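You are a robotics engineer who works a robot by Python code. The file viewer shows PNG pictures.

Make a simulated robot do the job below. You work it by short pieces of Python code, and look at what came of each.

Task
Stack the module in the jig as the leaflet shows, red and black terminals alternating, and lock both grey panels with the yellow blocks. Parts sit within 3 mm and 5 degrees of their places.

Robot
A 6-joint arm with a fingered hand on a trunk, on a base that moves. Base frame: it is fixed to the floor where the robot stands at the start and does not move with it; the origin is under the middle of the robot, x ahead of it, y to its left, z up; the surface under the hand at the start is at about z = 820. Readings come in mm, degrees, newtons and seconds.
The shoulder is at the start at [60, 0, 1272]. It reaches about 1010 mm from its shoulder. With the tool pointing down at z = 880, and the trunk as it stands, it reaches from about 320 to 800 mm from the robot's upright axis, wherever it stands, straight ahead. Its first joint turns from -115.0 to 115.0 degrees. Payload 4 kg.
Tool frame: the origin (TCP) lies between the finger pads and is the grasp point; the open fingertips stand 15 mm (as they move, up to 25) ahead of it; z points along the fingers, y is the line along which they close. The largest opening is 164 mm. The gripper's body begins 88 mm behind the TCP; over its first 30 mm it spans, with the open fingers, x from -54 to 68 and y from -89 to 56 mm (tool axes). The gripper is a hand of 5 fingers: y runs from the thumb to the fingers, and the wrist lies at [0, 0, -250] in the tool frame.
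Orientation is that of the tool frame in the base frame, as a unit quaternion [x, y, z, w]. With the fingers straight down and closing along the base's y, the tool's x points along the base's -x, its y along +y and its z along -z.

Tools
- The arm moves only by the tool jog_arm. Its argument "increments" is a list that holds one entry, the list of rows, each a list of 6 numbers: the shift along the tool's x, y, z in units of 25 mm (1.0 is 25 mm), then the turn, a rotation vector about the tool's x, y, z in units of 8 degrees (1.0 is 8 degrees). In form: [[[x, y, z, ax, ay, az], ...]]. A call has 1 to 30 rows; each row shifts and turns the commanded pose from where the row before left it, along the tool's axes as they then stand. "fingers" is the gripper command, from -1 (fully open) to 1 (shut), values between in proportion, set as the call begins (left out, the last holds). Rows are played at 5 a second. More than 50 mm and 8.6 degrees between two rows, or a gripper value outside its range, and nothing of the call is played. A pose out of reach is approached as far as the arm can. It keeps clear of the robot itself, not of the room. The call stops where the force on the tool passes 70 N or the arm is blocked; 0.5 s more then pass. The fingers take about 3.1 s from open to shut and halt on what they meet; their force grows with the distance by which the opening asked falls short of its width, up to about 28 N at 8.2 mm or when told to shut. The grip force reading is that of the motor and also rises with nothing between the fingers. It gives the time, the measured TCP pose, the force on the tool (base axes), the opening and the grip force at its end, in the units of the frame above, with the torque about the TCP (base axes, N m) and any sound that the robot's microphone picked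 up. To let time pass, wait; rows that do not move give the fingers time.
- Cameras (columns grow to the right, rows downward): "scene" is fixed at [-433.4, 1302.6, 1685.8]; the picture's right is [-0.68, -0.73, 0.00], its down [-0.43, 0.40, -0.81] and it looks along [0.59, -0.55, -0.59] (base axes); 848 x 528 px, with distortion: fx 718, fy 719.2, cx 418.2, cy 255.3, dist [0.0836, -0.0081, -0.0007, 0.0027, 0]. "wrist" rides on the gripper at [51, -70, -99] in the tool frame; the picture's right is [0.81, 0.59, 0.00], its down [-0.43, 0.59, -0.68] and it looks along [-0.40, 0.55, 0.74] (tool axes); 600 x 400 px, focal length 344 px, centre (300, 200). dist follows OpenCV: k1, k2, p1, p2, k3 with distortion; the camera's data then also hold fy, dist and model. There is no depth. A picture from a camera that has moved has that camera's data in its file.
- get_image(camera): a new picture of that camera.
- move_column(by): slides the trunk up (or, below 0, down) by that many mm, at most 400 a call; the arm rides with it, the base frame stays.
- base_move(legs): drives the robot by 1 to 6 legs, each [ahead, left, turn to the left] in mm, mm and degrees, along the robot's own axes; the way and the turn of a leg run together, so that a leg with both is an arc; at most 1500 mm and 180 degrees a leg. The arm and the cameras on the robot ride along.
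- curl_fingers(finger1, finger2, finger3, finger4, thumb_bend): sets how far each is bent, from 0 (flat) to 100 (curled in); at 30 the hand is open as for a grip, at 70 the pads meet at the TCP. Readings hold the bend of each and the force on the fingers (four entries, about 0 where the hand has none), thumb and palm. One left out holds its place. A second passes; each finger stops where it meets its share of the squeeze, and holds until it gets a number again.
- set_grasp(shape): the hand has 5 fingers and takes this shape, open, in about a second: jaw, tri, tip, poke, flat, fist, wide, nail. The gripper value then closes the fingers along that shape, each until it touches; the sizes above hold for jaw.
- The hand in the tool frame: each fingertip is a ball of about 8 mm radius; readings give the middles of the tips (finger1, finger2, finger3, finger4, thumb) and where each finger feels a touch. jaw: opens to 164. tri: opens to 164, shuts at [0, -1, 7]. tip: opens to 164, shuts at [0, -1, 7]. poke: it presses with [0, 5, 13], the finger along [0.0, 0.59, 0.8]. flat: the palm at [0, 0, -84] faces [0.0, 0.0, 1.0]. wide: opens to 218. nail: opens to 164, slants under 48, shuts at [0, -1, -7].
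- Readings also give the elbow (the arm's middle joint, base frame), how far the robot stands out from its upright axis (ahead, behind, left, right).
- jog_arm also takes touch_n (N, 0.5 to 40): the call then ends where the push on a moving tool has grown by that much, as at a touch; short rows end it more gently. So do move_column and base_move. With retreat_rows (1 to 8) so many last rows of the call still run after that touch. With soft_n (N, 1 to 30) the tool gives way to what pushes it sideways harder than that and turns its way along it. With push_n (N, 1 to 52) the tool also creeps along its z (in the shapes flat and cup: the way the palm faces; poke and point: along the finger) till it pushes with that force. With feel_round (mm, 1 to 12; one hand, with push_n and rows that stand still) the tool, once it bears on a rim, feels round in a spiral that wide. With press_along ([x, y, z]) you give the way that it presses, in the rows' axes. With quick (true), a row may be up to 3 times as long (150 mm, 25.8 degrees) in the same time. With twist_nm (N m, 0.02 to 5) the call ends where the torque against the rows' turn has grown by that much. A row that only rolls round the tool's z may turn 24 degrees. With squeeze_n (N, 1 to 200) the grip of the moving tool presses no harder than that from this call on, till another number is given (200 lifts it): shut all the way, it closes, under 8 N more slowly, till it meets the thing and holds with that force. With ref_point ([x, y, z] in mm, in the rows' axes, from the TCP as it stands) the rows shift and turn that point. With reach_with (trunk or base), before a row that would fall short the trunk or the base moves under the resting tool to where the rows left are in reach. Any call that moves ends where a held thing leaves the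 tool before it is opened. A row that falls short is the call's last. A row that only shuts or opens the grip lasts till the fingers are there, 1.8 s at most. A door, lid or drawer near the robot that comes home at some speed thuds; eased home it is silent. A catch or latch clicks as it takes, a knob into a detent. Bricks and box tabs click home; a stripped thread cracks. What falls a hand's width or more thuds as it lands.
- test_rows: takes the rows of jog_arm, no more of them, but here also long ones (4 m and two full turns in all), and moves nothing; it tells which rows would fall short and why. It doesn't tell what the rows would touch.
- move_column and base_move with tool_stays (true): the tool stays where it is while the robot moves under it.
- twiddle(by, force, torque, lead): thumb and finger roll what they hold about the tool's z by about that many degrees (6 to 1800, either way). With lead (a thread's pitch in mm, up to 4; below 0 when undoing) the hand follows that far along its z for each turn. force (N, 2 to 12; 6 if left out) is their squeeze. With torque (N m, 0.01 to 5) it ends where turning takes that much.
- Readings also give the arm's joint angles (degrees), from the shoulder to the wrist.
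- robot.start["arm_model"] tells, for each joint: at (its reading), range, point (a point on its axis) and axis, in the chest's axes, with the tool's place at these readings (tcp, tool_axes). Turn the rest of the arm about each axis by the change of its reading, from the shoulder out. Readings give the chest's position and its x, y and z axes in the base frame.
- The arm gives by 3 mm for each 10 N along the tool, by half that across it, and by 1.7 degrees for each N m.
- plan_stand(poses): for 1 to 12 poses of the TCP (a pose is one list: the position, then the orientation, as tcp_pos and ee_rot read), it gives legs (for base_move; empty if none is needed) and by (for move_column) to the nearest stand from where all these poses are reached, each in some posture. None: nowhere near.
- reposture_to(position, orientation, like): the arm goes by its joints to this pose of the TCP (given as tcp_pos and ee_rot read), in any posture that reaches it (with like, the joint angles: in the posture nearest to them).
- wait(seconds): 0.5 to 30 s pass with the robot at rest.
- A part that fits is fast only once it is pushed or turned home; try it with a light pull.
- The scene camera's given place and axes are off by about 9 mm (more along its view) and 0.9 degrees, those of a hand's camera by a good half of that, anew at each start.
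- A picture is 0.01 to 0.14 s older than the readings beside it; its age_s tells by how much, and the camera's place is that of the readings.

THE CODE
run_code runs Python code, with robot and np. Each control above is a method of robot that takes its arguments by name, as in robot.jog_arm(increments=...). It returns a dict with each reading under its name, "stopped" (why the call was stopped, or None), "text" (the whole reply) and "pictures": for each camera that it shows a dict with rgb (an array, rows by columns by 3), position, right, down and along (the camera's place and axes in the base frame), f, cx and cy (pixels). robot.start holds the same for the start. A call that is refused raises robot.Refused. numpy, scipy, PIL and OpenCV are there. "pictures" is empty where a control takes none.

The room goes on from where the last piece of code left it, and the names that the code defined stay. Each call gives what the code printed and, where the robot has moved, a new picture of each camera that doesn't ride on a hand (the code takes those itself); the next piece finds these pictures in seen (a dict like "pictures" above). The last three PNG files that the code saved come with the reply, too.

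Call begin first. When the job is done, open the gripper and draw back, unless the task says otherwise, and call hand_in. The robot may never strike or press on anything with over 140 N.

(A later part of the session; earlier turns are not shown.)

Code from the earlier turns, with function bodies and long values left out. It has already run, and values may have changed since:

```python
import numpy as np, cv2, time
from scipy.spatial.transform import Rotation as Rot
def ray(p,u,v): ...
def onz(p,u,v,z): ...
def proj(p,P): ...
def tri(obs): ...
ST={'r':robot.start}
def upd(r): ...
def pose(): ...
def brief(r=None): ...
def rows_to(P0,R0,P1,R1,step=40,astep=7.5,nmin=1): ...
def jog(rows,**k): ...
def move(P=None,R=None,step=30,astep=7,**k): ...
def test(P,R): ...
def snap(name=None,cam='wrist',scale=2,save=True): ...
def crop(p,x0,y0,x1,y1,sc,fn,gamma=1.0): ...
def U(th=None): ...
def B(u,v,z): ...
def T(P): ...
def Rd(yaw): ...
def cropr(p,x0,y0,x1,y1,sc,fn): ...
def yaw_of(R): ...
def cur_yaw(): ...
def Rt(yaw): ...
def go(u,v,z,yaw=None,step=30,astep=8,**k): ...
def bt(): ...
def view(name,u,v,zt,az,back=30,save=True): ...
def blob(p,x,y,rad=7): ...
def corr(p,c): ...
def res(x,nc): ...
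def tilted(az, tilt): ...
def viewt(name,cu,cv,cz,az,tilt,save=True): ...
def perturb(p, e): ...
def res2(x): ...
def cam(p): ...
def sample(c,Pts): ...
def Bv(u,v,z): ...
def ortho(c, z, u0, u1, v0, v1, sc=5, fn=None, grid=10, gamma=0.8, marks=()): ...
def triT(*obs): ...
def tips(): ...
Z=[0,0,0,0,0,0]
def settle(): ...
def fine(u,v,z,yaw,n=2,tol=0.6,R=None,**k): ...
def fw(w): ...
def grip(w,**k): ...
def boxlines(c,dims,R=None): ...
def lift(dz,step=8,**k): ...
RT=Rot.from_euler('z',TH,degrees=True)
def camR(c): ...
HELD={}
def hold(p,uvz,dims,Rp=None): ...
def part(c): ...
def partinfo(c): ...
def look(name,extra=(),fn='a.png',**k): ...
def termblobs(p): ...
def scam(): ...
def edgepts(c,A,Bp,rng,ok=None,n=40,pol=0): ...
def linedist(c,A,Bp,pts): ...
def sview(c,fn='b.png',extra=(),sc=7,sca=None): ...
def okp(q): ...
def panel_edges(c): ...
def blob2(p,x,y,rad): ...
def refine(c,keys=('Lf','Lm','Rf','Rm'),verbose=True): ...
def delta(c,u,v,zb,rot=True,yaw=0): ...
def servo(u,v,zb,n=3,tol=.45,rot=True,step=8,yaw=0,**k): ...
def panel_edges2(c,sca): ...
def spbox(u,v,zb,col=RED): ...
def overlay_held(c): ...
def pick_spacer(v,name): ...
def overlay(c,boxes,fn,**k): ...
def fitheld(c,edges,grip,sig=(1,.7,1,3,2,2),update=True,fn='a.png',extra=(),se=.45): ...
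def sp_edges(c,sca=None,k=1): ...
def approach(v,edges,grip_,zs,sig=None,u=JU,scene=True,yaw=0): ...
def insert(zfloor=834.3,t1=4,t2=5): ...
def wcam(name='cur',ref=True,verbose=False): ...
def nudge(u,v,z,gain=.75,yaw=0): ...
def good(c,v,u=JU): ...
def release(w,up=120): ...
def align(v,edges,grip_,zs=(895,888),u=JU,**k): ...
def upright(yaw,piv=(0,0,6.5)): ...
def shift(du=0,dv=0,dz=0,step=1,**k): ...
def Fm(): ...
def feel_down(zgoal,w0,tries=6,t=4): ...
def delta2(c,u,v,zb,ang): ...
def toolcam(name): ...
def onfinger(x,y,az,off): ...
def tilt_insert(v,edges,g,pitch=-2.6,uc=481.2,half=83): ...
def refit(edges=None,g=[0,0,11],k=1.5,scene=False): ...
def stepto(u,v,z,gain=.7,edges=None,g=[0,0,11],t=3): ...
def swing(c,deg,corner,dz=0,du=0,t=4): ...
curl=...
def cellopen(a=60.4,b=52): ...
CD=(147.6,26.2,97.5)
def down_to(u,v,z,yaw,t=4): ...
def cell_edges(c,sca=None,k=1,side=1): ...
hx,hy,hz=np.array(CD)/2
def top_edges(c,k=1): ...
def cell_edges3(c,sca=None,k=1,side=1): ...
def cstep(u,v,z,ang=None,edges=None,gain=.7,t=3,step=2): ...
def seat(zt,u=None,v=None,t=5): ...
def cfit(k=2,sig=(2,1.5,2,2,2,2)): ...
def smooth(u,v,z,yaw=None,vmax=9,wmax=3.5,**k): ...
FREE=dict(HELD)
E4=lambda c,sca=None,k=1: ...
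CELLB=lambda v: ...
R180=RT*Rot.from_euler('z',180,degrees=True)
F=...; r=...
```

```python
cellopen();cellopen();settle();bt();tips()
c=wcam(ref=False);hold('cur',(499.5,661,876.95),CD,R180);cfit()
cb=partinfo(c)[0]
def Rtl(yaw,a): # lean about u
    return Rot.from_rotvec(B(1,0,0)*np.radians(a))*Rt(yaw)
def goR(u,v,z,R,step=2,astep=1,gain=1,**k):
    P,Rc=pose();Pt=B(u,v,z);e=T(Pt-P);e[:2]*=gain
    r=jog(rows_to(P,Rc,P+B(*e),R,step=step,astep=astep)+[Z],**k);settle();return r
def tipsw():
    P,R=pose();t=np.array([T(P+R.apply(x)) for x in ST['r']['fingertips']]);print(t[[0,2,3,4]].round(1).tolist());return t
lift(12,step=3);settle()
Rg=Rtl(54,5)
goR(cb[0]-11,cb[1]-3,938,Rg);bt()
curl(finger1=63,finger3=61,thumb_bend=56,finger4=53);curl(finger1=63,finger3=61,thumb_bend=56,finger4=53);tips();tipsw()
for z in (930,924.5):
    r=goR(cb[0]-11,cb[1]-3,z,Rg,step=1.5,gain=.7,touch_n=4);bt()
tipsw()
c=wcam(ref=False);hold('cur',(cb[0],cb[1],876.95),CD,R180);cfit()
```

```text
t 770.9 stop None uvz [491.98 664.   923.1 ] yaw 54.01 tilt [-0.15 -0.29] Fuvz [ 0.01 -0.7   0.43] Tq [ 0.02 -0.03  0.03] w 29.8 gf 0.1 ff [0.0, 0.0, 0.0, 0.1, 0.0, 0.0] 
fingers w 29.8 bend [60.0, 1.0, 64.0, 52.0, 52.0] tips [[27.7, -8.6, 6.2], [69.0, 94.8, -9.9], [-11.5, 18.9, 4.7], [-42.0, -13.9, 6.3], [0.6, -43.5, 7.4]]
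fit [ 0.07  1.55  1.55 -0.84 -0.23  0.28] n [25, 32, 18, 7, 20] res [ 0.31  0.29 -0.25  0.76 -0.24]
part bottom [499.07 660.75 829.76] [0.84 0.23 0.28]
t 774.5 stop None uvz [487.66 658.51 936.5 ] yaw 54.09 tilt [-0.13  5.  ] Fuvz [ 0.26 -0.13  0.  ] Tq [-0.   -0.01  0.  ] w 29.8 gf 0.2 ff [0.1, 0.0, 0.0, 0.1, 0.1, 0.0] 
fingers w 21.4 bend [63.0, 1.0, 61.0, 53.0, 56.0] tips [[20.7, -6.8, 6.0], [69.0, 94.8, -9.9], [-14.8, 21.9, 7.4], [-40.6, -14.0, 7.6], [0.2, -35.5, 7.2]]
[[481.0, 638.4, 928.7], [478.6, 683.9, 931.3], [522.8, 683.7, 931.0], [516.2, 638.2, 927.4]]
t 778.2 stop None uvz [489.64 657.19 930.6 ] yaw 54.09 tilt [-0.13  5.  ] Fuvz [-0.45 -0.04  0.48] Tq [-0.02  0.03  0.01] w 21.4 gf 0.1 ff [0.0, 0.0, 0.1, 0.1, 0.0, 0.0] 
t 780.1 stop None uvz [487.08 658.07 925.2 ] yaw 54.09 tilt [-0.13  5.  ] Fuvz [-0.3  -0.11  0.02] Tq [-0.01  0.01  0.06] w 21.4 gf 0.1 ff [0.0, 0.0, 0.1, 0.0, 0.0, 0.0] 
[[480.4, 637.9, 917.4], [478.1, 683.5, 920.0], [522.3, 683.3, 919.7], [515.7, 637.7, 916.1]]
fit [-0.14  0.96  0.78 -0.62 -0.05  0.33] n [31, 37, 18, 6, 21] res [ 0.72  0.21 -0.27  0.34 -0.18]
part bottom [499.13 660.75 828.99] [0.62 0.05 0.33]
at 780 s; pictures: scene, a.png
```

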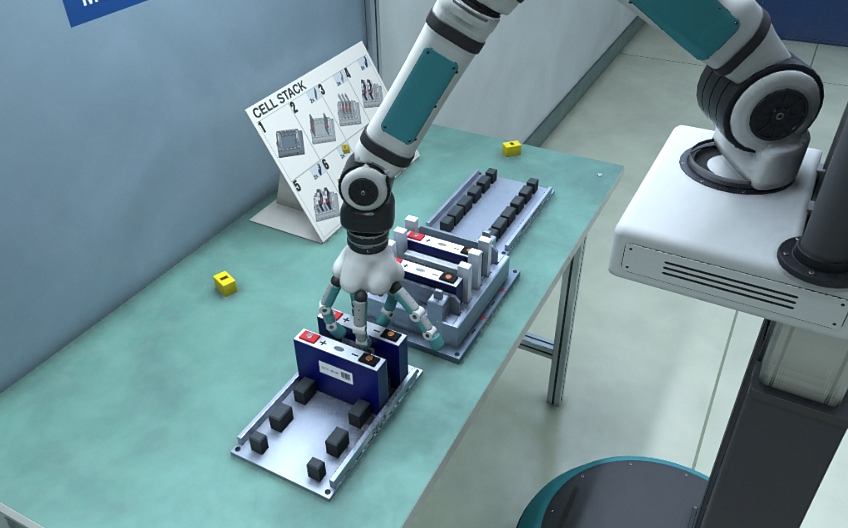

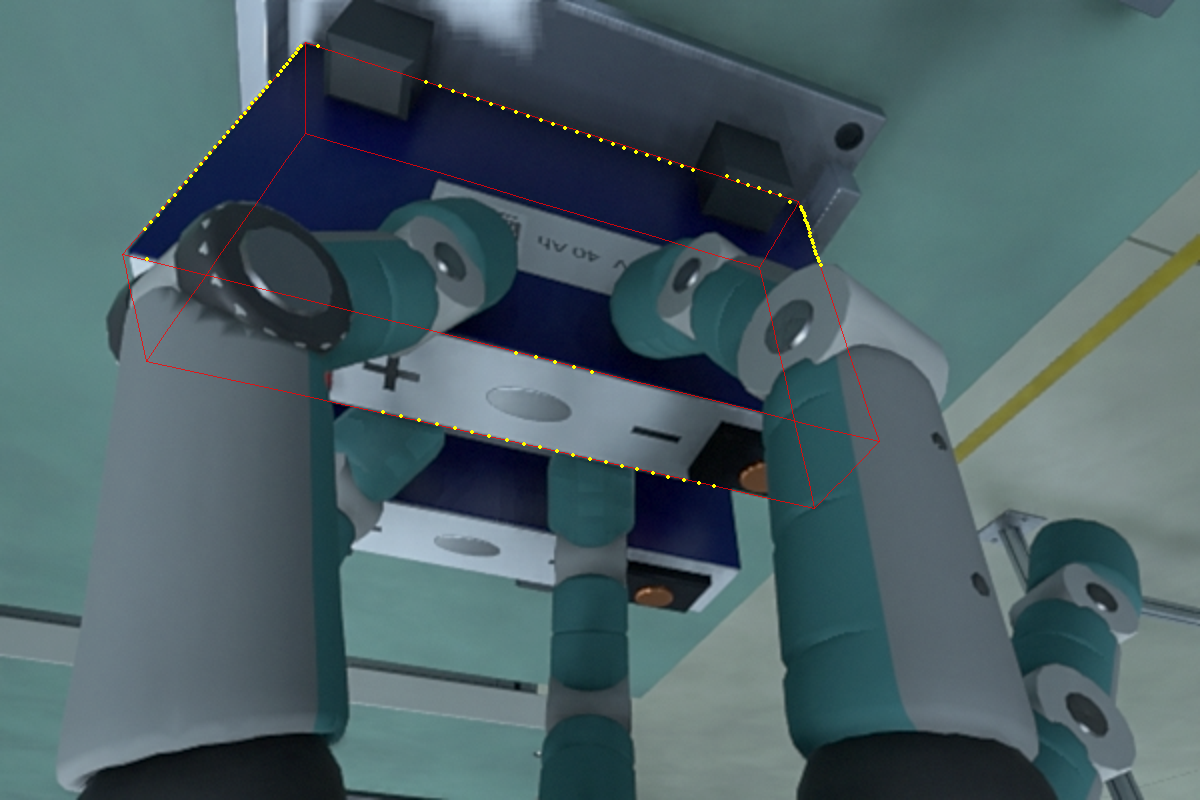

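```python
curl(finger1=71,finger3=71,thumb_bend=60,finger4=68);settle();bt();tips();tipsw()
cfit(k=3);cfit(k=1.5)
ff=ST['r']
if ST['r']['grip force']>9 if 'grip force' in ST['r'] else True:
    pass
print([k for k in ST['r'].keys()])
```

```text
t 781.8 stop None uvz [486.42 657.67 926.3 ] yaw 54.09 tilt [-0.06  5.14] Fuvz [ 0.09 -0.78  5.35] Tq [0.09 0.02 0.06] w 12.4 gf 8.8 ff [5.3, 0.1, 4.1, 4.6, 4.5, 0.1] 
fingers w 12.4 bend [64.0, 1.0, 60.0, 54.0, 60.0] tips [[16.9, -5.1, 10.8], [69.0, 94.8, -9.9], [-15.3, 19.1, 11.8], [-35.1, -8.5, 13.6], [-0.1, -27.0, 6.7]]
[[480.6, 642.0, 914.1], [480.0, 682.2, 916.7], [513.9, 682.2, 914.8], [508.3, 642.5, 918.2]]
fit [ 0.94 -0.83 -1.95  0.74  0.06 -0.39] n [34, 37, 31, 9, 21] res [ 0.48  0.13 -0.11  0.47 -0.19]
part bottom [498.63 661.29 829.08] [ 0.19 -0.15  0.12]
fit [-0.   -0.11 -0.1   0.13 -0.03 -0.04] n [34, 37, 31, 9, 20] res [ 0.72  0.11 -0.12  0.47 -0.18]
part bottom [498.6  661.2  828.98] [ 0.06 -0.13  0.07]
['stopped', 'text', 'clock', 'tcp_pos', 'ee_rot', 'force', 'mean force', 'torque', 'width', 'gripper_force', 'shape', 'bend', 'finger forces', 'fingertips', 'touch', 'joint angles', 'elbow', 'trunk travel left (down, up)', 'robot x, y, heading', 'stands out', 'chest position', 'chest axes', 'pictures']
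at 782 s; pictures: scene, a.png
```

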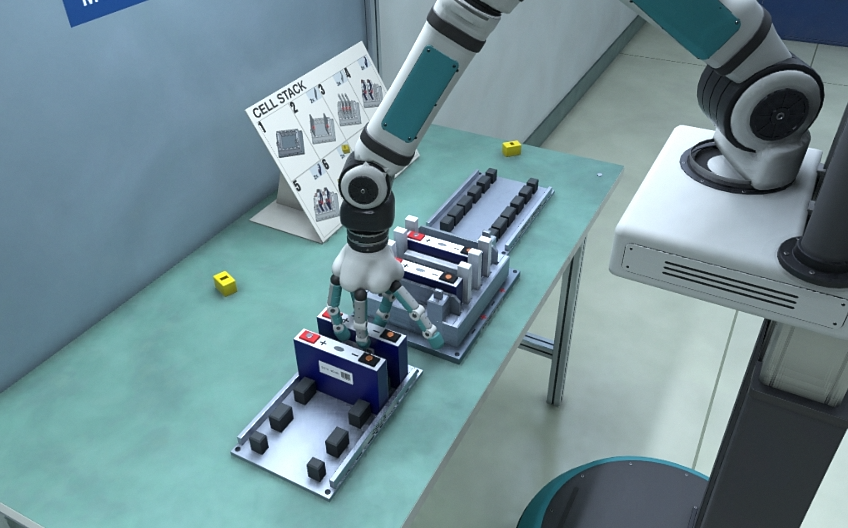

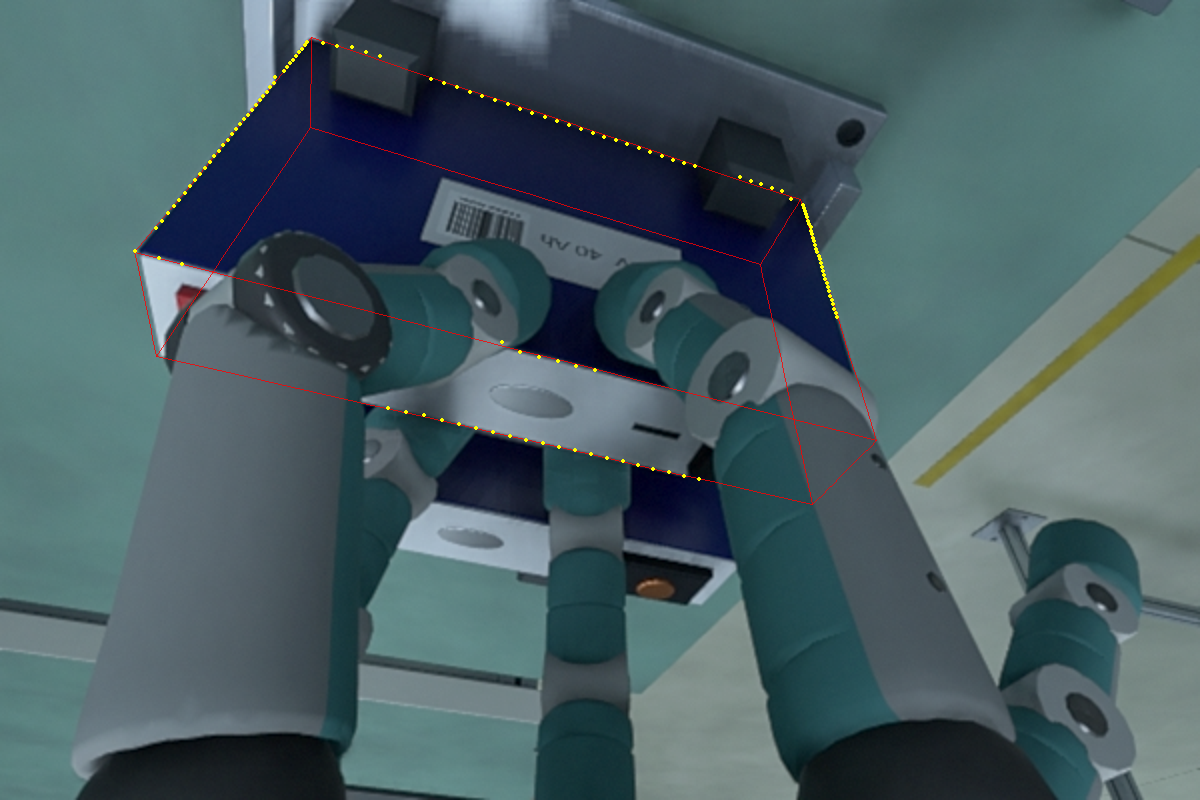

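```python
def rel():
    c=wcam(ref=False);P,R=part(c);Pt,Rt_=pose();print('top rel TCP',T(P+R.apply([0,0,hz])-Pt))
lift(8,step=1.5);print(Fm());bt();tipsw();cfit();rel()
lift(8,step=1.5);print(Fm());bt();tipsw();cfit();rel()
robot.wait(seconds=3);settle();bt();cfit();rel()
```

```text
[ 0.14  0.81 -7.7 ]
t 784.0 stop None uvz [486.38 657.57 930.7 ] yaw 54.25 tilt [-0.39  5.04] Fuvz [ 0.14  0.81 -7.7 ] Tq [-0.01  0.08  0.02] w 11.8 gf 7.5 ff [3.1, 0.0, 3.4, 4.3, 4.4, 0.0] 
[[482.1, 642.6, 918.4], [480.6, 681.8, 921.0], [515.0, 680.8, 918.6], [507.4, 643.0, 924.1]]
fit [-0.36  0.05 -1.79 -0.33  0.72 -0.34] n [25, 37, 32, 9, 21] res [ 0.24  0.12 -0.23  0.98 -0.32]
part bottom [499.47 661.4  830.75] [ 0.08 -0.62 -0.37]
top rel TCP [12.04  3.69 -2.46]
[-0.12 -0.08 -7.52]
t 785.9 stop None uvz [486.09 659.47 940.5 ] yaw 54.35 tilt [-0.07  5.14] Fuvz [-0.12 -0.08 -7.52] Tq [-0.03  0.1   0.  ] w 11.8 gf 7.8 ff [3.0, 0.1, 3.5, 4.3, 4.4, 0.0] 
[[481.9, 644.5, 928.1], [480.0, 683.7, 930.2], [514.7, 682.8, 928.6], [507.2, 644.9, 934.0]]
fit [ 0.11  0.09 -0.11 -0.09  0.19 -0.17] n [27, 38, 32, 8, 22] res [ 0.38  0.19 -0.41  1.13 -0.26]
part bottom [499.06 661.59 840.35] [ 0.26 -0.92 -0.44]
top rel TCP [11.41  1.68 -2.66]
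t 789.4 stop None uvz [486.18 659.44 940.5 ] yaw 54.35 tilt [-0.07  5.14] Fuvz [-0.15 -0.09 -7.46] Tq [-0.04  0.1  -0.02] w 11.8 gf 7.0 ff [3.0, 0.0, 3.6, 4.2, 4.5, 0.0] 
fit [ 0.03  0.01  0.    0.01  0.01 -0.03] n [28, 38, 32, 8, 22] res [ 0.42  0.19 -0.36  1.12 -0.28]
part bottom [499.1  661.55 840.31] [ 0.25 -0.93 -0.47]
top rel TCP [11.34  1.69 -2.71]
at 789 s; pictures: scene, a.png
```

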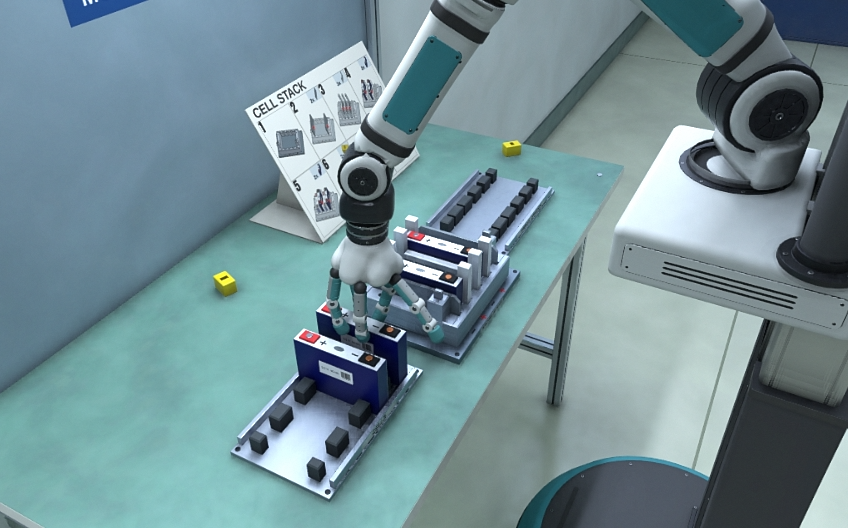

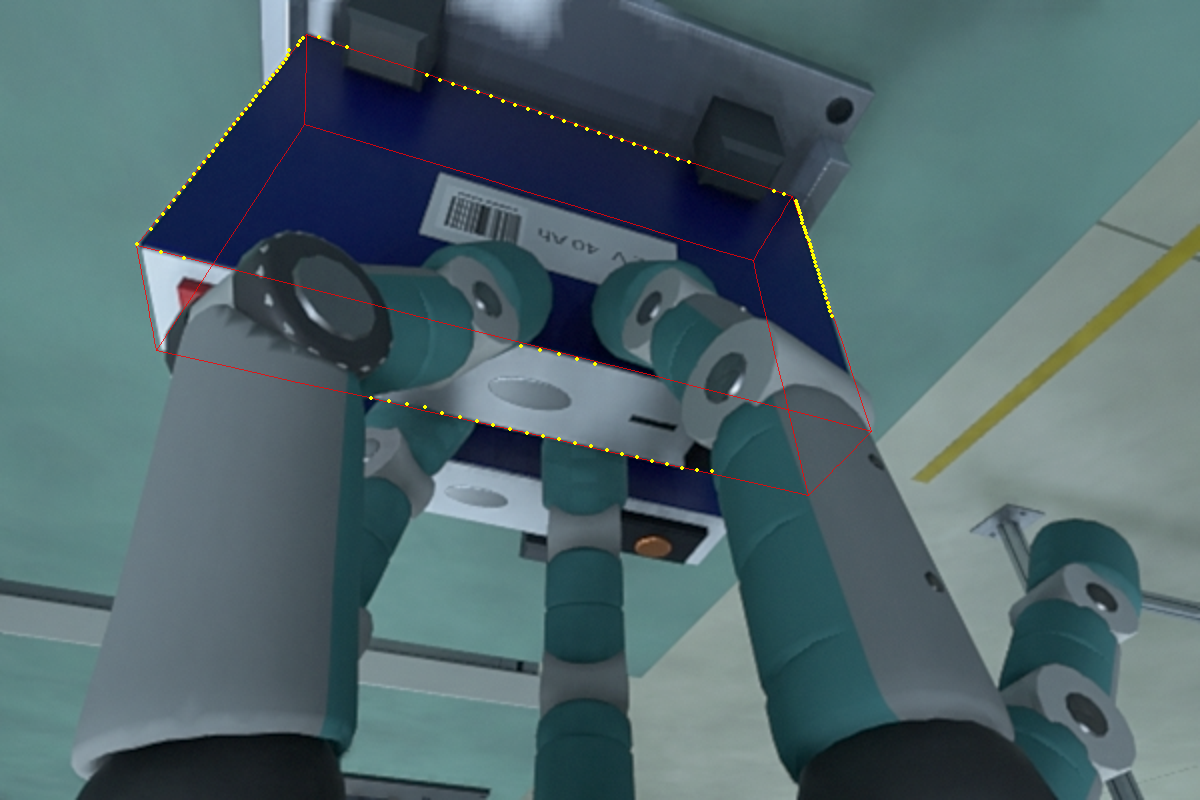

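```python
r=shift(0,-1,-10,step=1.5,touch_n=7);F=Fm();bt()
for i in range(3):
    if F[2]>-1.5: break
    r=shift(0,0,-3,step=.8,touch_n=8);print(r['stopped']);F=Fm();bt()
curl(thumb_bend=61);settle();bt();tips();tipsw();cfit();rel()
```

```text
t 791.7 stop None uvz [487.55 656.96 930.2 ] yaw 54.26 tilt [0.01 5.29] Fuvz [ 0.13  0.87 -7.83] Tq [0.01 0.05 0.01] w 11.7 gf 8.4 ff [2.9, 0.1, 3.3, 4.5, 4.5, 0.1] 
None
t 793.2 stop None uvz [486.84 655.83 929.6 ] yaw 54.26 tilt [-0.1   5.25] Fuvz [ 0.66  0.46 -6.21] Tq [0.03 0.09 0.  ] w 11.7 gf 7.2 ff [3.1, 0.0, 3.4, 4.4, 4.4, 0.0] 
stopped in row 4: the force on the tool changed by as much as was asked; the commanded pose now lies on the row's line, as far along as the tool got
t 795.2 stop None uvz [486.23 657.73 928.4 ] yaw 54.26 tilt [-0.1   5.25] Fuvz [ 0.74 -0.37 -3.45] Tq [0.   0.07 0.03] w 11.2 gf 8.2 ff [3.7, 0.1, 3.9, 4.4, 4.8, 0.1] 
None
t 796.8 stop None uvz [487.6 656.2 929.8] yaw 54.25 tilt [0.04 5.18] Fuvz [ 2.26 -1.23  2.42] Tq [0.04 0.02 0.01] w 11.4 gf 9.5 ff [4.0, 0.1, 4.0, 4.4, 5.0, 0.0] 
t 798.3 stop None uvz [487.26 656.43 929.6 ] yaw 54.36 tilt [-0.03  5.39] Fuvz [1.79 0.11 2.31] Tq [ 0.07 -0.01  0.03] w 11.3 gf 8.4 ff [4.5, 0.0, 4.1, 4.5, 3.6, 0.1] 
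fingers w 11.3 bend [64.0, 1.0, 60.0, 54.0, 62.0] tips [[14.9, -6.1, 11.3], [69.0, 94.8, -9.9], [-14.9, 17.9, 11.4], [-34.7, -10.3, 13.9], [-0.3, -27.3, 8.5]]
[[483.5, 641.9, 916.9], [481.4, 680.0, 920.4], [515.9, 679.8, 917.8], [509.6, 641.6, 919.6]]
fit [-0.85 -0.07  0.72 -0.52 -0.88  0.05] n [25, 38, 32, 9, 20] res [ 0.3   0.14 -0.17  0.95 -0.4 ]
part bottom [500.11 661.72 829.96] [ 0.98 -0.33 -0.4 ]
top rel TCP [12.28  3.62 -2.16]
at 798 s; pictures: scene, a.png
```

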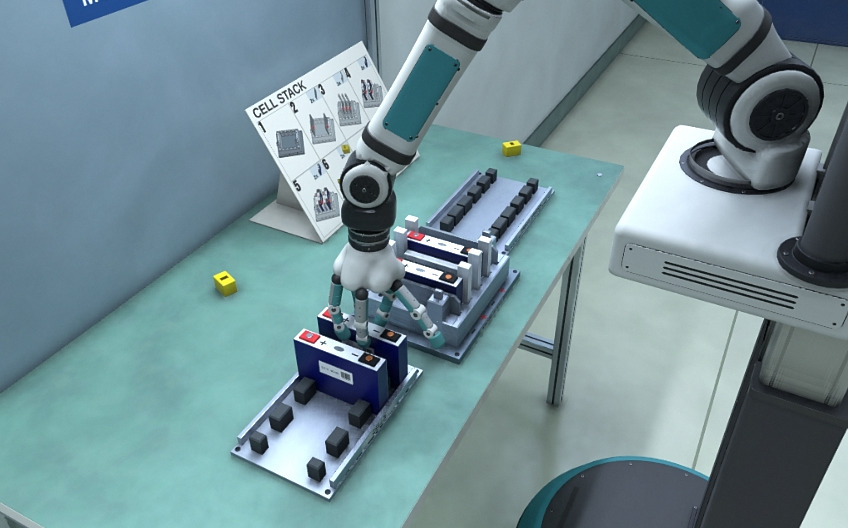

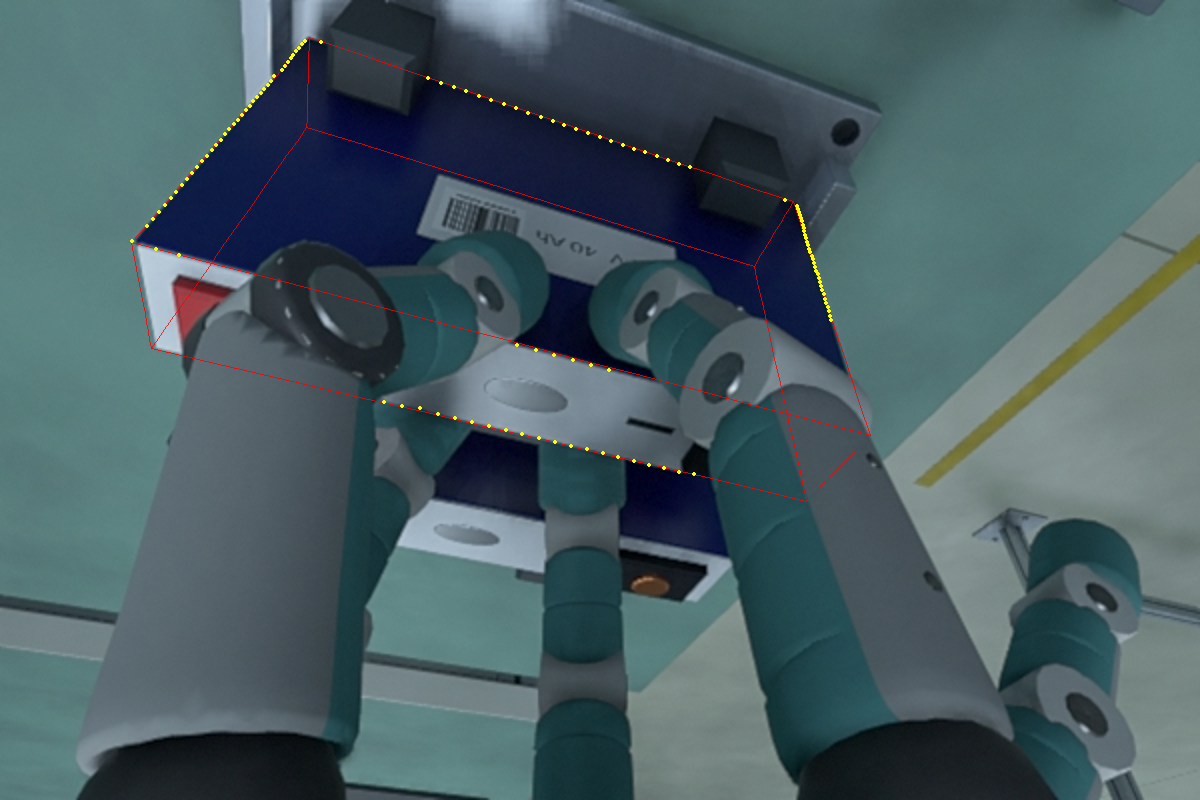

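```python
curl(finger1=72,finger3=72,thumb_bend=62,finger4=68);settle();bt();tips();tipsw();cfit(k=3);cfit(k=1.5);rel()
```

```text
t 799.7 stop None uvz [487.87 657.28 927.3 ] yaw 54.10 tilt [-0.02  5.39] Fuvz [3.87 0.09 0.55] Tq [ 0.07  0.05 -0.04] w 9.3 gf 16.9 ff [6.5, 0.0, 9.9, 7.0, 10.5, 0.1] 
fingers w 9.3 bend [65.0, 1.0, 60.0, 55.0, 62.0] tips [[13.5, -4.6, 10.1], [69.0, 94.8, -9.9], [-14.9, 17.9, 11.4], [-34.2, -7.0, 15.1], [0.3, -24.0, 5.4]]
[[483.6, 644.7, 916.0], [482.1, 680.8, 918.1], [513.6, 682.1, 914.5], [507.1, 643.5, 920.6]]
fit [ 0.86 -1.09  0.55  0.73 -0.02  0.21] n [33, 37, 31, 8, 19] res [ 0.47  0.11 -0.16  0.72 -0.2 ]
part bottom [499.86 662.31 829.32] [ 0.33 -0.2  -0.39]
fit [ 0.1   0.09  0.07 -0.11  0.06 -0.06] n [28, 37, 31, 9, 19] res [ 0.32  0.12 -0.18  0.66 -0.27]
part bottom [499.86 662.38 829.39] [ 0.44 -0.26 -0.45]
top rel TCP [11.54  4.37 -0.42]
at 800 s; pictures: scene, a.png
```

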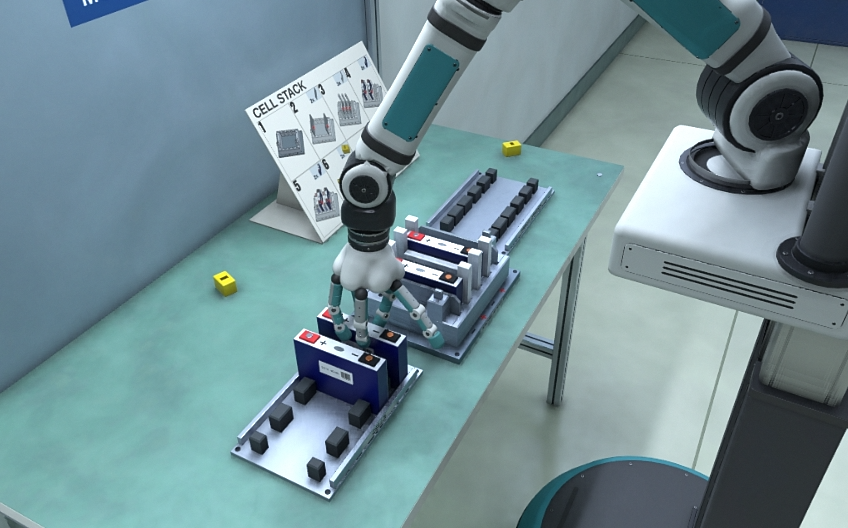

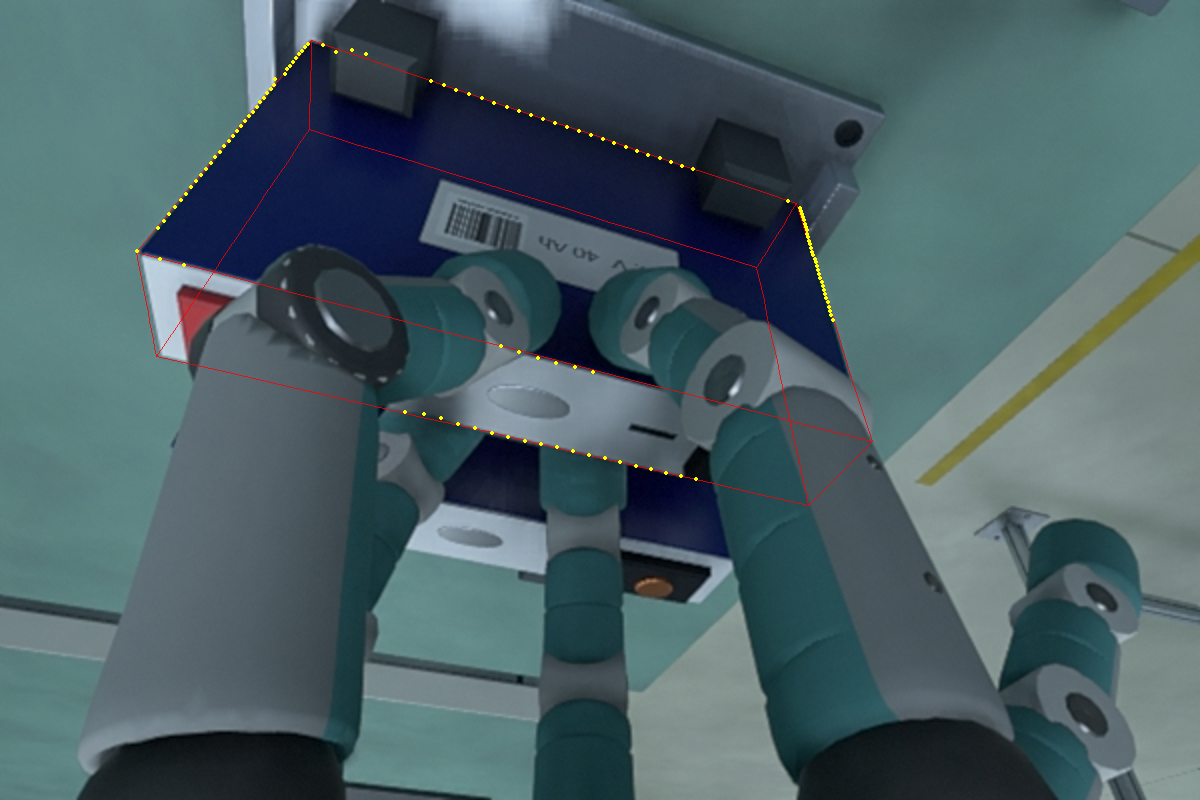

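```python
lift(8,step=1.5);print(Fm());bt();tipsw();cfit();rel()
lift(10,step=1.5);print(Fm());bt();tipsw();cfit();rel()
robot.wait(seconds=3);settle();bt();cfit();rel()
```

```text
[ 0.16  0.24 -8.04]
t 802.3 stop None uvz [486.91 656.34 934.2 ] yaw 54.10 tilt [-0.09  5.25] Fuvz [ 0.16  0.24 -8.04] Tq [ 0.04  0.11 -0.05] w 8.7 gf 16.5 ff [4.9, 0.1, 9.4, 7.1, 10.8, 0.1] 
[[481.6, 642.7, 923.8], [478.9, 680.9, 923.4], [511.8, 681.4, 923.2], [505.0, 643.4, 926.7]]
fit [ 0.95 -0.54 -0.51  0.25  1.65  0.45] n [26, 34, 32, 8, 19] res [ 0.34  0.18 -0.26  1.04 -0.3 ]
part bottom [500.13 661.2  835.7 ] [ 0.03 -1.8   0.03]
top rel TCP [10.15  4.82 -1.05]
[ 0.1   0.58 -7.64]
t 804.5 stop None uvz [486.88 656.24 942.8 ] yaw 54.09 tilt [0.05 5.18] Fuvz [ 0.1   0.58 -7.64] Tq [-0.03  0.1  -0.02] w 8.7 gf 16.1 ff [5.2, 0.1, 9.3, 7.2, 10.7, 0.0] 
[[481.6, 642.5, 932.4], [478.9, 680.8, 932.0], [511.8, 681.2, 931.8], [505.0, 643.3, 935.3]]
fit [ 0.13 -0.05 -0.06  0.28  0.13  0.3 ] n [27, 35, 32, 9, 19] res [ 0.52  0.21 -0.38  1.07 -0.29]
part bottom [500.51 660.91 844.32] [-0.32 -1.96  0.33]
top rel TCP [10.3   5.21 -1.04]
t 808.0 stop None uvz [487.  656.3 942.9] yaw 54.09 tilt [0.05 5.18] Fuvz [ 0.3   0.5  -7.95] Tq [0.04 0.07 0.  ] w 8.7 gf 16.2 ff [5.1, 0.0, 9.3, 7.3, 10.8, 0.1] 
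fit [-0.05 -0.09 -0.06  0.09 -0.06  0.03] n [28, 35, 32, 8, 20] res [ 0.64  0.18 -0.36  0.95 -0.32]
part bottom [500.53 660.9  844.35] [-0.43 -1.9   0.37]
top rel TCP [10.29  5.31 -1.11]
at 808 s; pictures: scene, a.png
```

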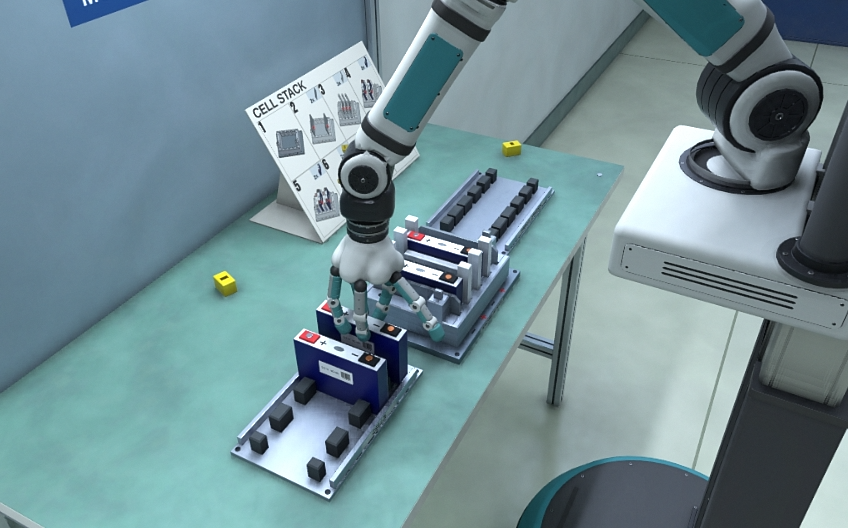

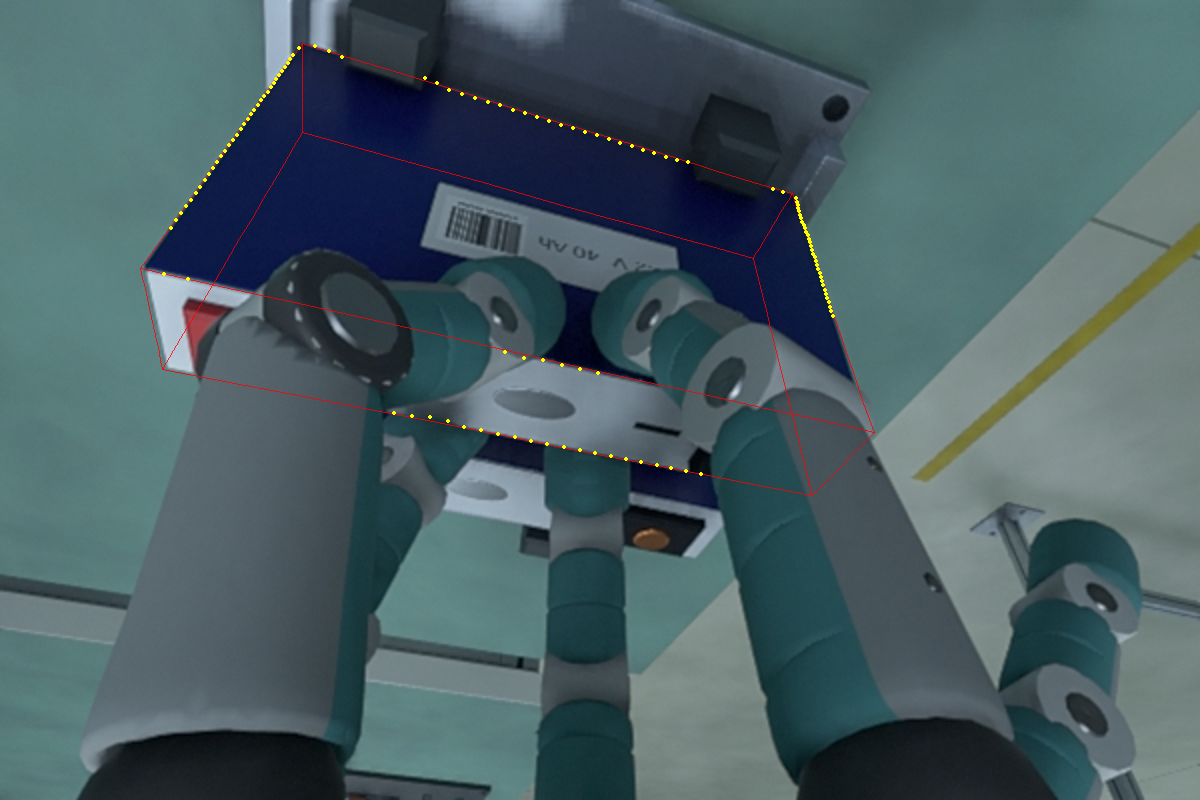

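```python
smooth(487,656.5,1075);settle();bt();cfit();rel()
smooth(490,640,1075,cur_yaw()-180);settle();bt();tips();cfit();rel()
```

```text
t 813.7 stop None uvz [ 486.31  656.44 1076.  ] yaw 54.10 tilt [-0.2   5.22] Fuvz [ 0.16 -0.05 -7.75] Tq [-0.04  0.12 -0.01] w 8.2 gf 16.6 ff [5.5, 0.0, 9.0, 7.4, 10.6, 0.1] 
fit [ 0.06 -0.32 -0.48  0.94 -0.22  0.51] n [40, 36, 33, 9, 19] res [ 0.91  0.1  -0.11  0.67 -0.26]
part bottom [498.86 658.81 976.43] [-1.44 -1.62  1.02]
top rel TCP [ 9.77  4.81 -2.14]
t 830.8 stop None uvz [ 490.05  640.87 1076.7 ] yaw -125.81 tilt [ 0.43 -5.15] Fuvz [ 0.35 -0.02 -7.57] Tq [ 0.03 -0.06  0.05] w 7.5 gf 16.4 ff [5.4, 0.0, 8.9, 7.6, 10.7, 0.1] 
fingers w 7.5 bend [65.0, 1.0, 59.0, 55.0, 62.0] tips [[14.2, -5.4, 9.5], [69.0, 94.8, -9.9], [-14.3, 20.3, 13.0], [-33.8, -4.0, 13.2], [0.1, -21.4, 5.3]]
fit [ 0.16  0.15 -0.06 -0.33 -0.02  0.57] n [40, 35, 33, 8, 19] res [ 0.28  0.1  -0.29  0.6  -0.25]
part bottom [479.55 637.81 976.88] [0.95 1.24 1.65]
top rel TCP [-8.37 -4.65 -2.36]
at 831 s; pictures: scene, a.png
```

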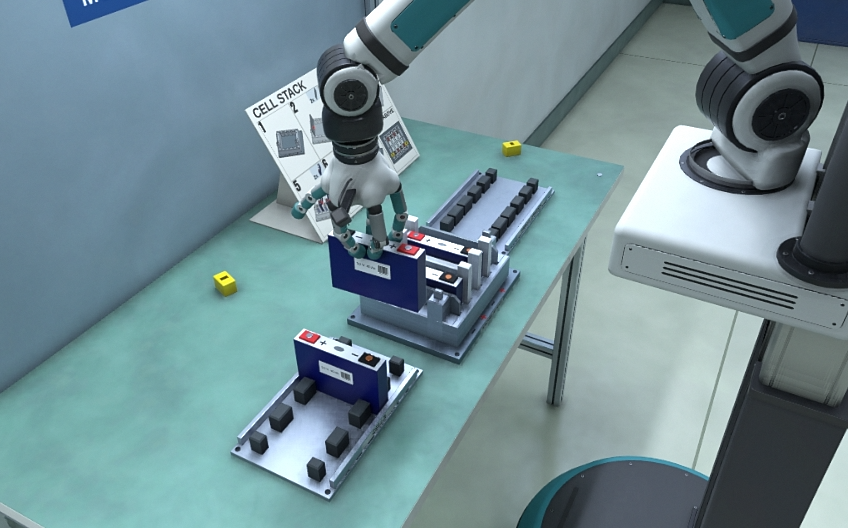

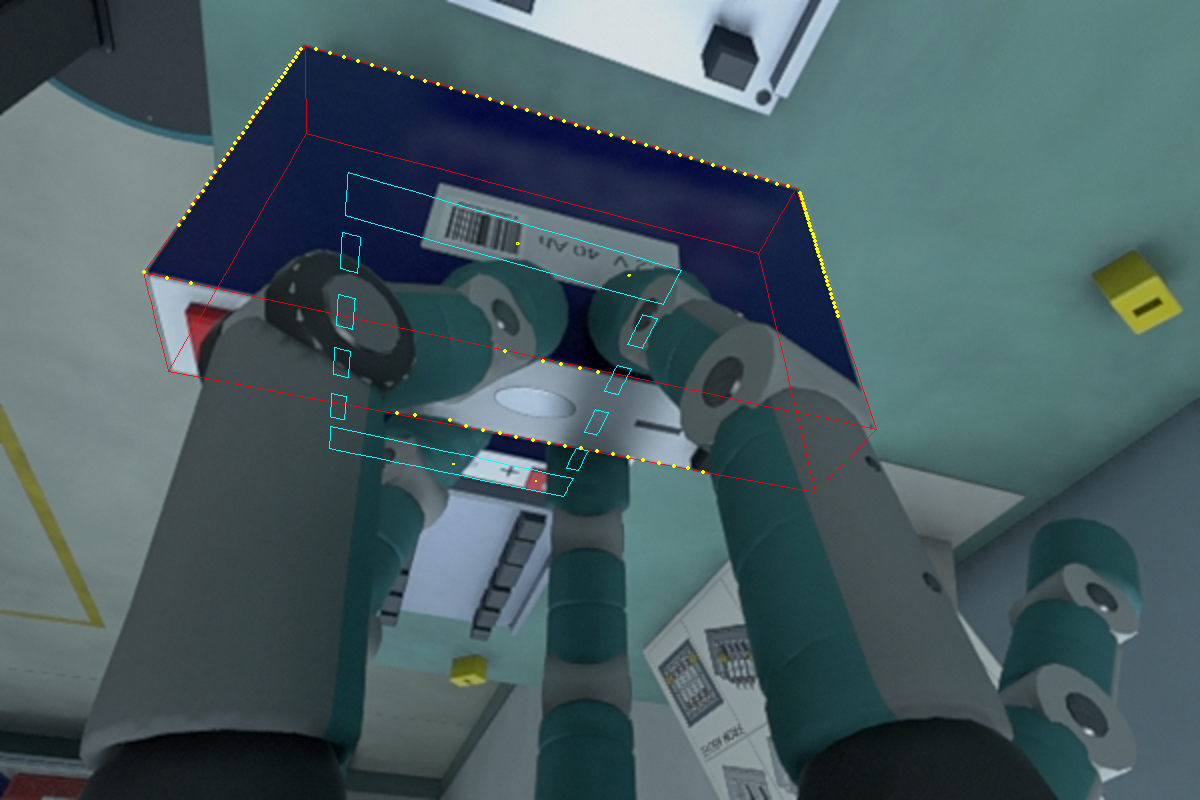

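```python
VB=458.7
smooth(491,VB+3,1070);settle();bt();c=cfit();FREE.update(HELD)
s,c=cstep(481,VB,962,ang=(0,0,0),edges=E4,gain=1);bt();FREE.update(HELD)
s,c=cstep(481,VB,957,ang=(0,0,0),edges=E4);bt();tipsw()
```

```text
t 838.2 stop None uvz [ 492.11  462.27 1072.3 ] yaw -125.81 tilt [ 0.43 -5.15] Fuvz [ 0.14  0.03 -7.5 ] Tq [ 0.01 -0.09  0.03] w 6.9 gf 16.4 ff [5.5, 0.1, 8.9, 7.7, 10.8, 0.0] 
fit [ 0.01 -0.07 -0.12 -0.04 -0.03  0.19] n [40, 35, 34, 8, 19] res [ 0.37  0.19 -0.33  0.62 -0.29]
part bottom [480.18 459.74 972.01] [0.96 1.09 1.82]
F [-0.   -0.19 -7.75]  fit [ 0.01  0.04  0.02  0.04  0.09 -0.01] n [39, 35, 34, 8, 19] res [ 0.34  0.1  -0.35  0.44 -0.3 ]
part bottom [478.56 459.09 960.55] [ 0.4   0.14 -0.07]
t 840.3 stop None uvz [ 488.77  463.   1060.9 ] yaw -127.67 tilt [ 1.43 -6.02] Fuvz [-0.   -0.19 -7.75] Tq [ 0.05 -0.03  0.01] w 6.9 gf 16.0 ff [5.4, 0.0, 9.0, 7.6, 11.0, 0.0] 
F [ 0.16  0.25 -7.69]  fit [-0.01 -0.02 -0.    0.07  0.04 -0.  ] n [40, 35, 34, 8, 19] res [ 0.3   0.19 -0.34  0.44 -0.28]
part bottom [480.86 458.55 956.81] [ 0.06 -0.16 -0.18]
t 841.9 stop None uvz [ 490.69  462.44 1057.5 ] yaw -127.64 tilt [ 1.67 -6.42] Fuvz [ 0.16  0.25 -7.69] Tq [ 0.   -0.12 -0.01] w 6.9 gf 16.8 ff [5.4, 0.0, 8.9, 7.7, 11.0, 0.1] 
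[[495.4, 475.8, 1046.6], [498.3, 437.4, 1047.5], [467.2, 436.8, 1046.4], [474.5, 475.0, 1050.9]]
at 842 s; pictures: scene, a.png
```

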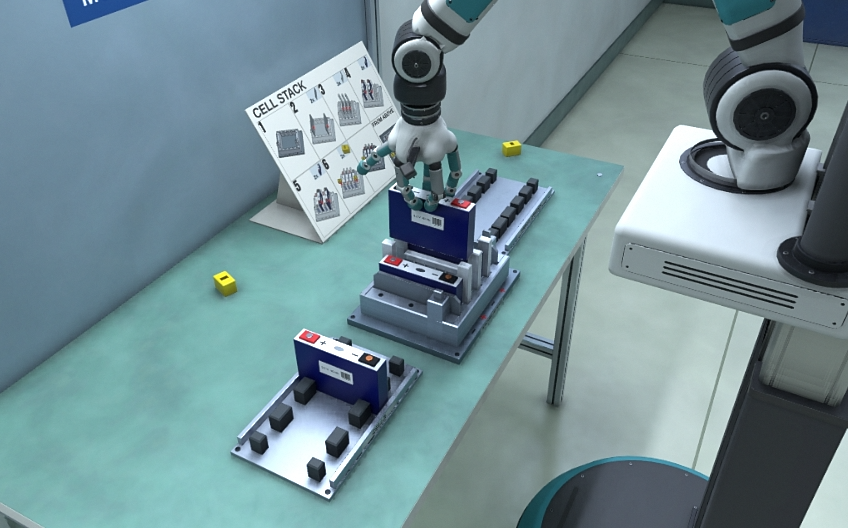

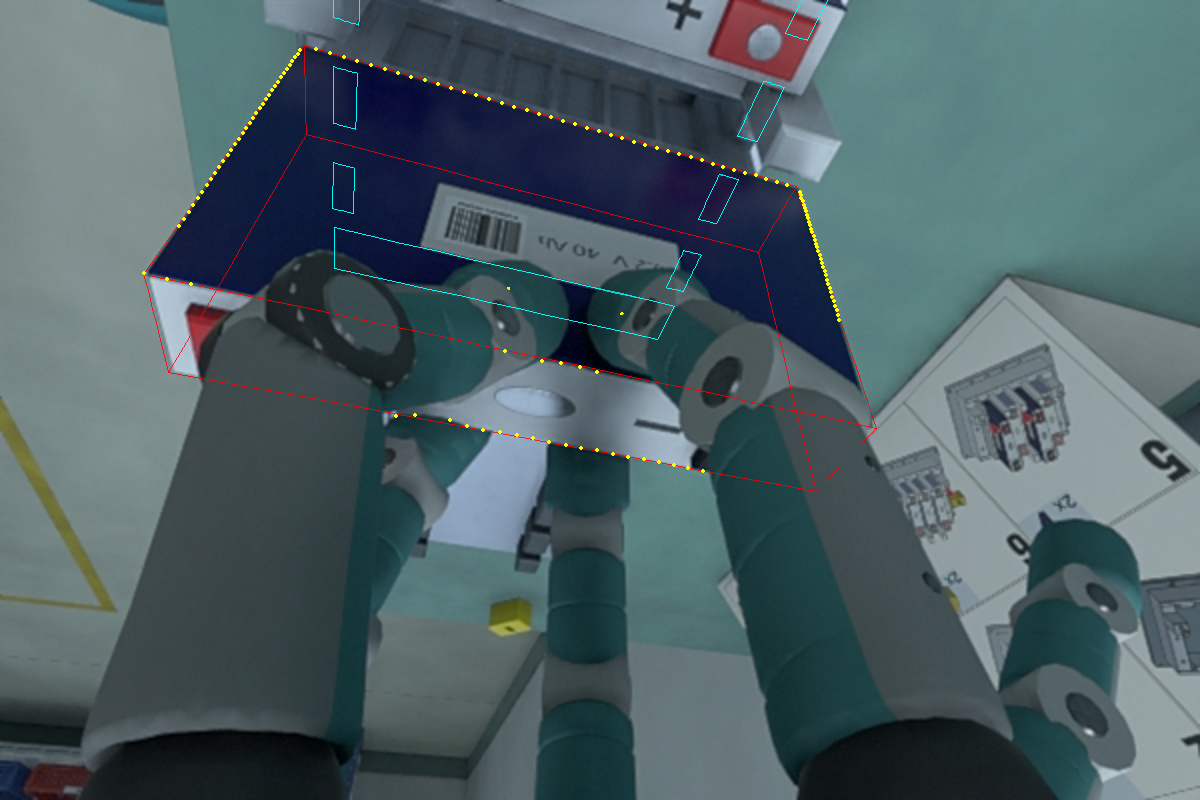

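```python
for z in (946,930,915):
    s,c=cstep(481,VB+.2,z,edges=E4)
    bt()
    if s: break
```

```text
F [ 0.07 -0.17 -7.81]  fit [-0.02 -0.03 -0.03  0.1   0.03 -0.01] n [36, 35, 34, 8, 19] res [ 0.17  0.1  -0.3   0.46 -0.31]
part bottom [482.97 458.85 945.86] [-0.04 -0.14 -0.19]
t 843.9 stop None uvz [ 492.51  464.04 1045.8 ] yaw -127.64 tilt [ 1.67 -6.42] Fuvz [ 0.07 -0.17 -7.81] Tq [ 0.03 -0.06  0.01] w 7.0 gf 16.7 ff [5.4, 0.0, 8.9, 7.7, 11.0, 0.0] 
F [ 0.11 -0.22 -7.54]  fit [-0.06 -0.12 -0.16  0.07 -0.02  0.01] n [37, 28, 26, 8, 19] res [ 0.15  0.07 -0.19  0.47 -0.35]
part bottom [480.91 459.23 929.19] [-0.02 -0.22 -0.03]
t 846.3 stop None uvz [ 489.75  463.08 1029.6 ] yaw -127.48 tilt [ 1.68 -6.42] Fuvz [ 0.11 -0.22 -7.54] Tq [ 0.05 -0.06 -0.02] w 7.0 gf 16.1 ff [5.5, 0.0, 8.8, 7.7, 11.0, 0.0] 
F [ 0.01  1.05 -7.6 ]  fit [-0.18 -0.11 -0.29  0.6  -0.09  0.18] n [36, 29, 24, 8, 19] res [ 0.13  0.09  0.01  0.78 -0.26]
part bottom [481.55 457.79 914.44] [ 0.04 -0.05  0.02]
t 849.0 stop None uvz [ 491.2   462.69 1014.3 ] yaw -127.55 tilt [ 1.56 -6.82] Fuvz [ 0.01  1.05 -7.6 ] Tq [ 0.13 -0.05  0.  ] w 6.9 gf 17.1 ff [5.6, 0.0, 8.8, 7.7, 11.2, 0.1]
at 849 s; pictures: scene, a.png
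```

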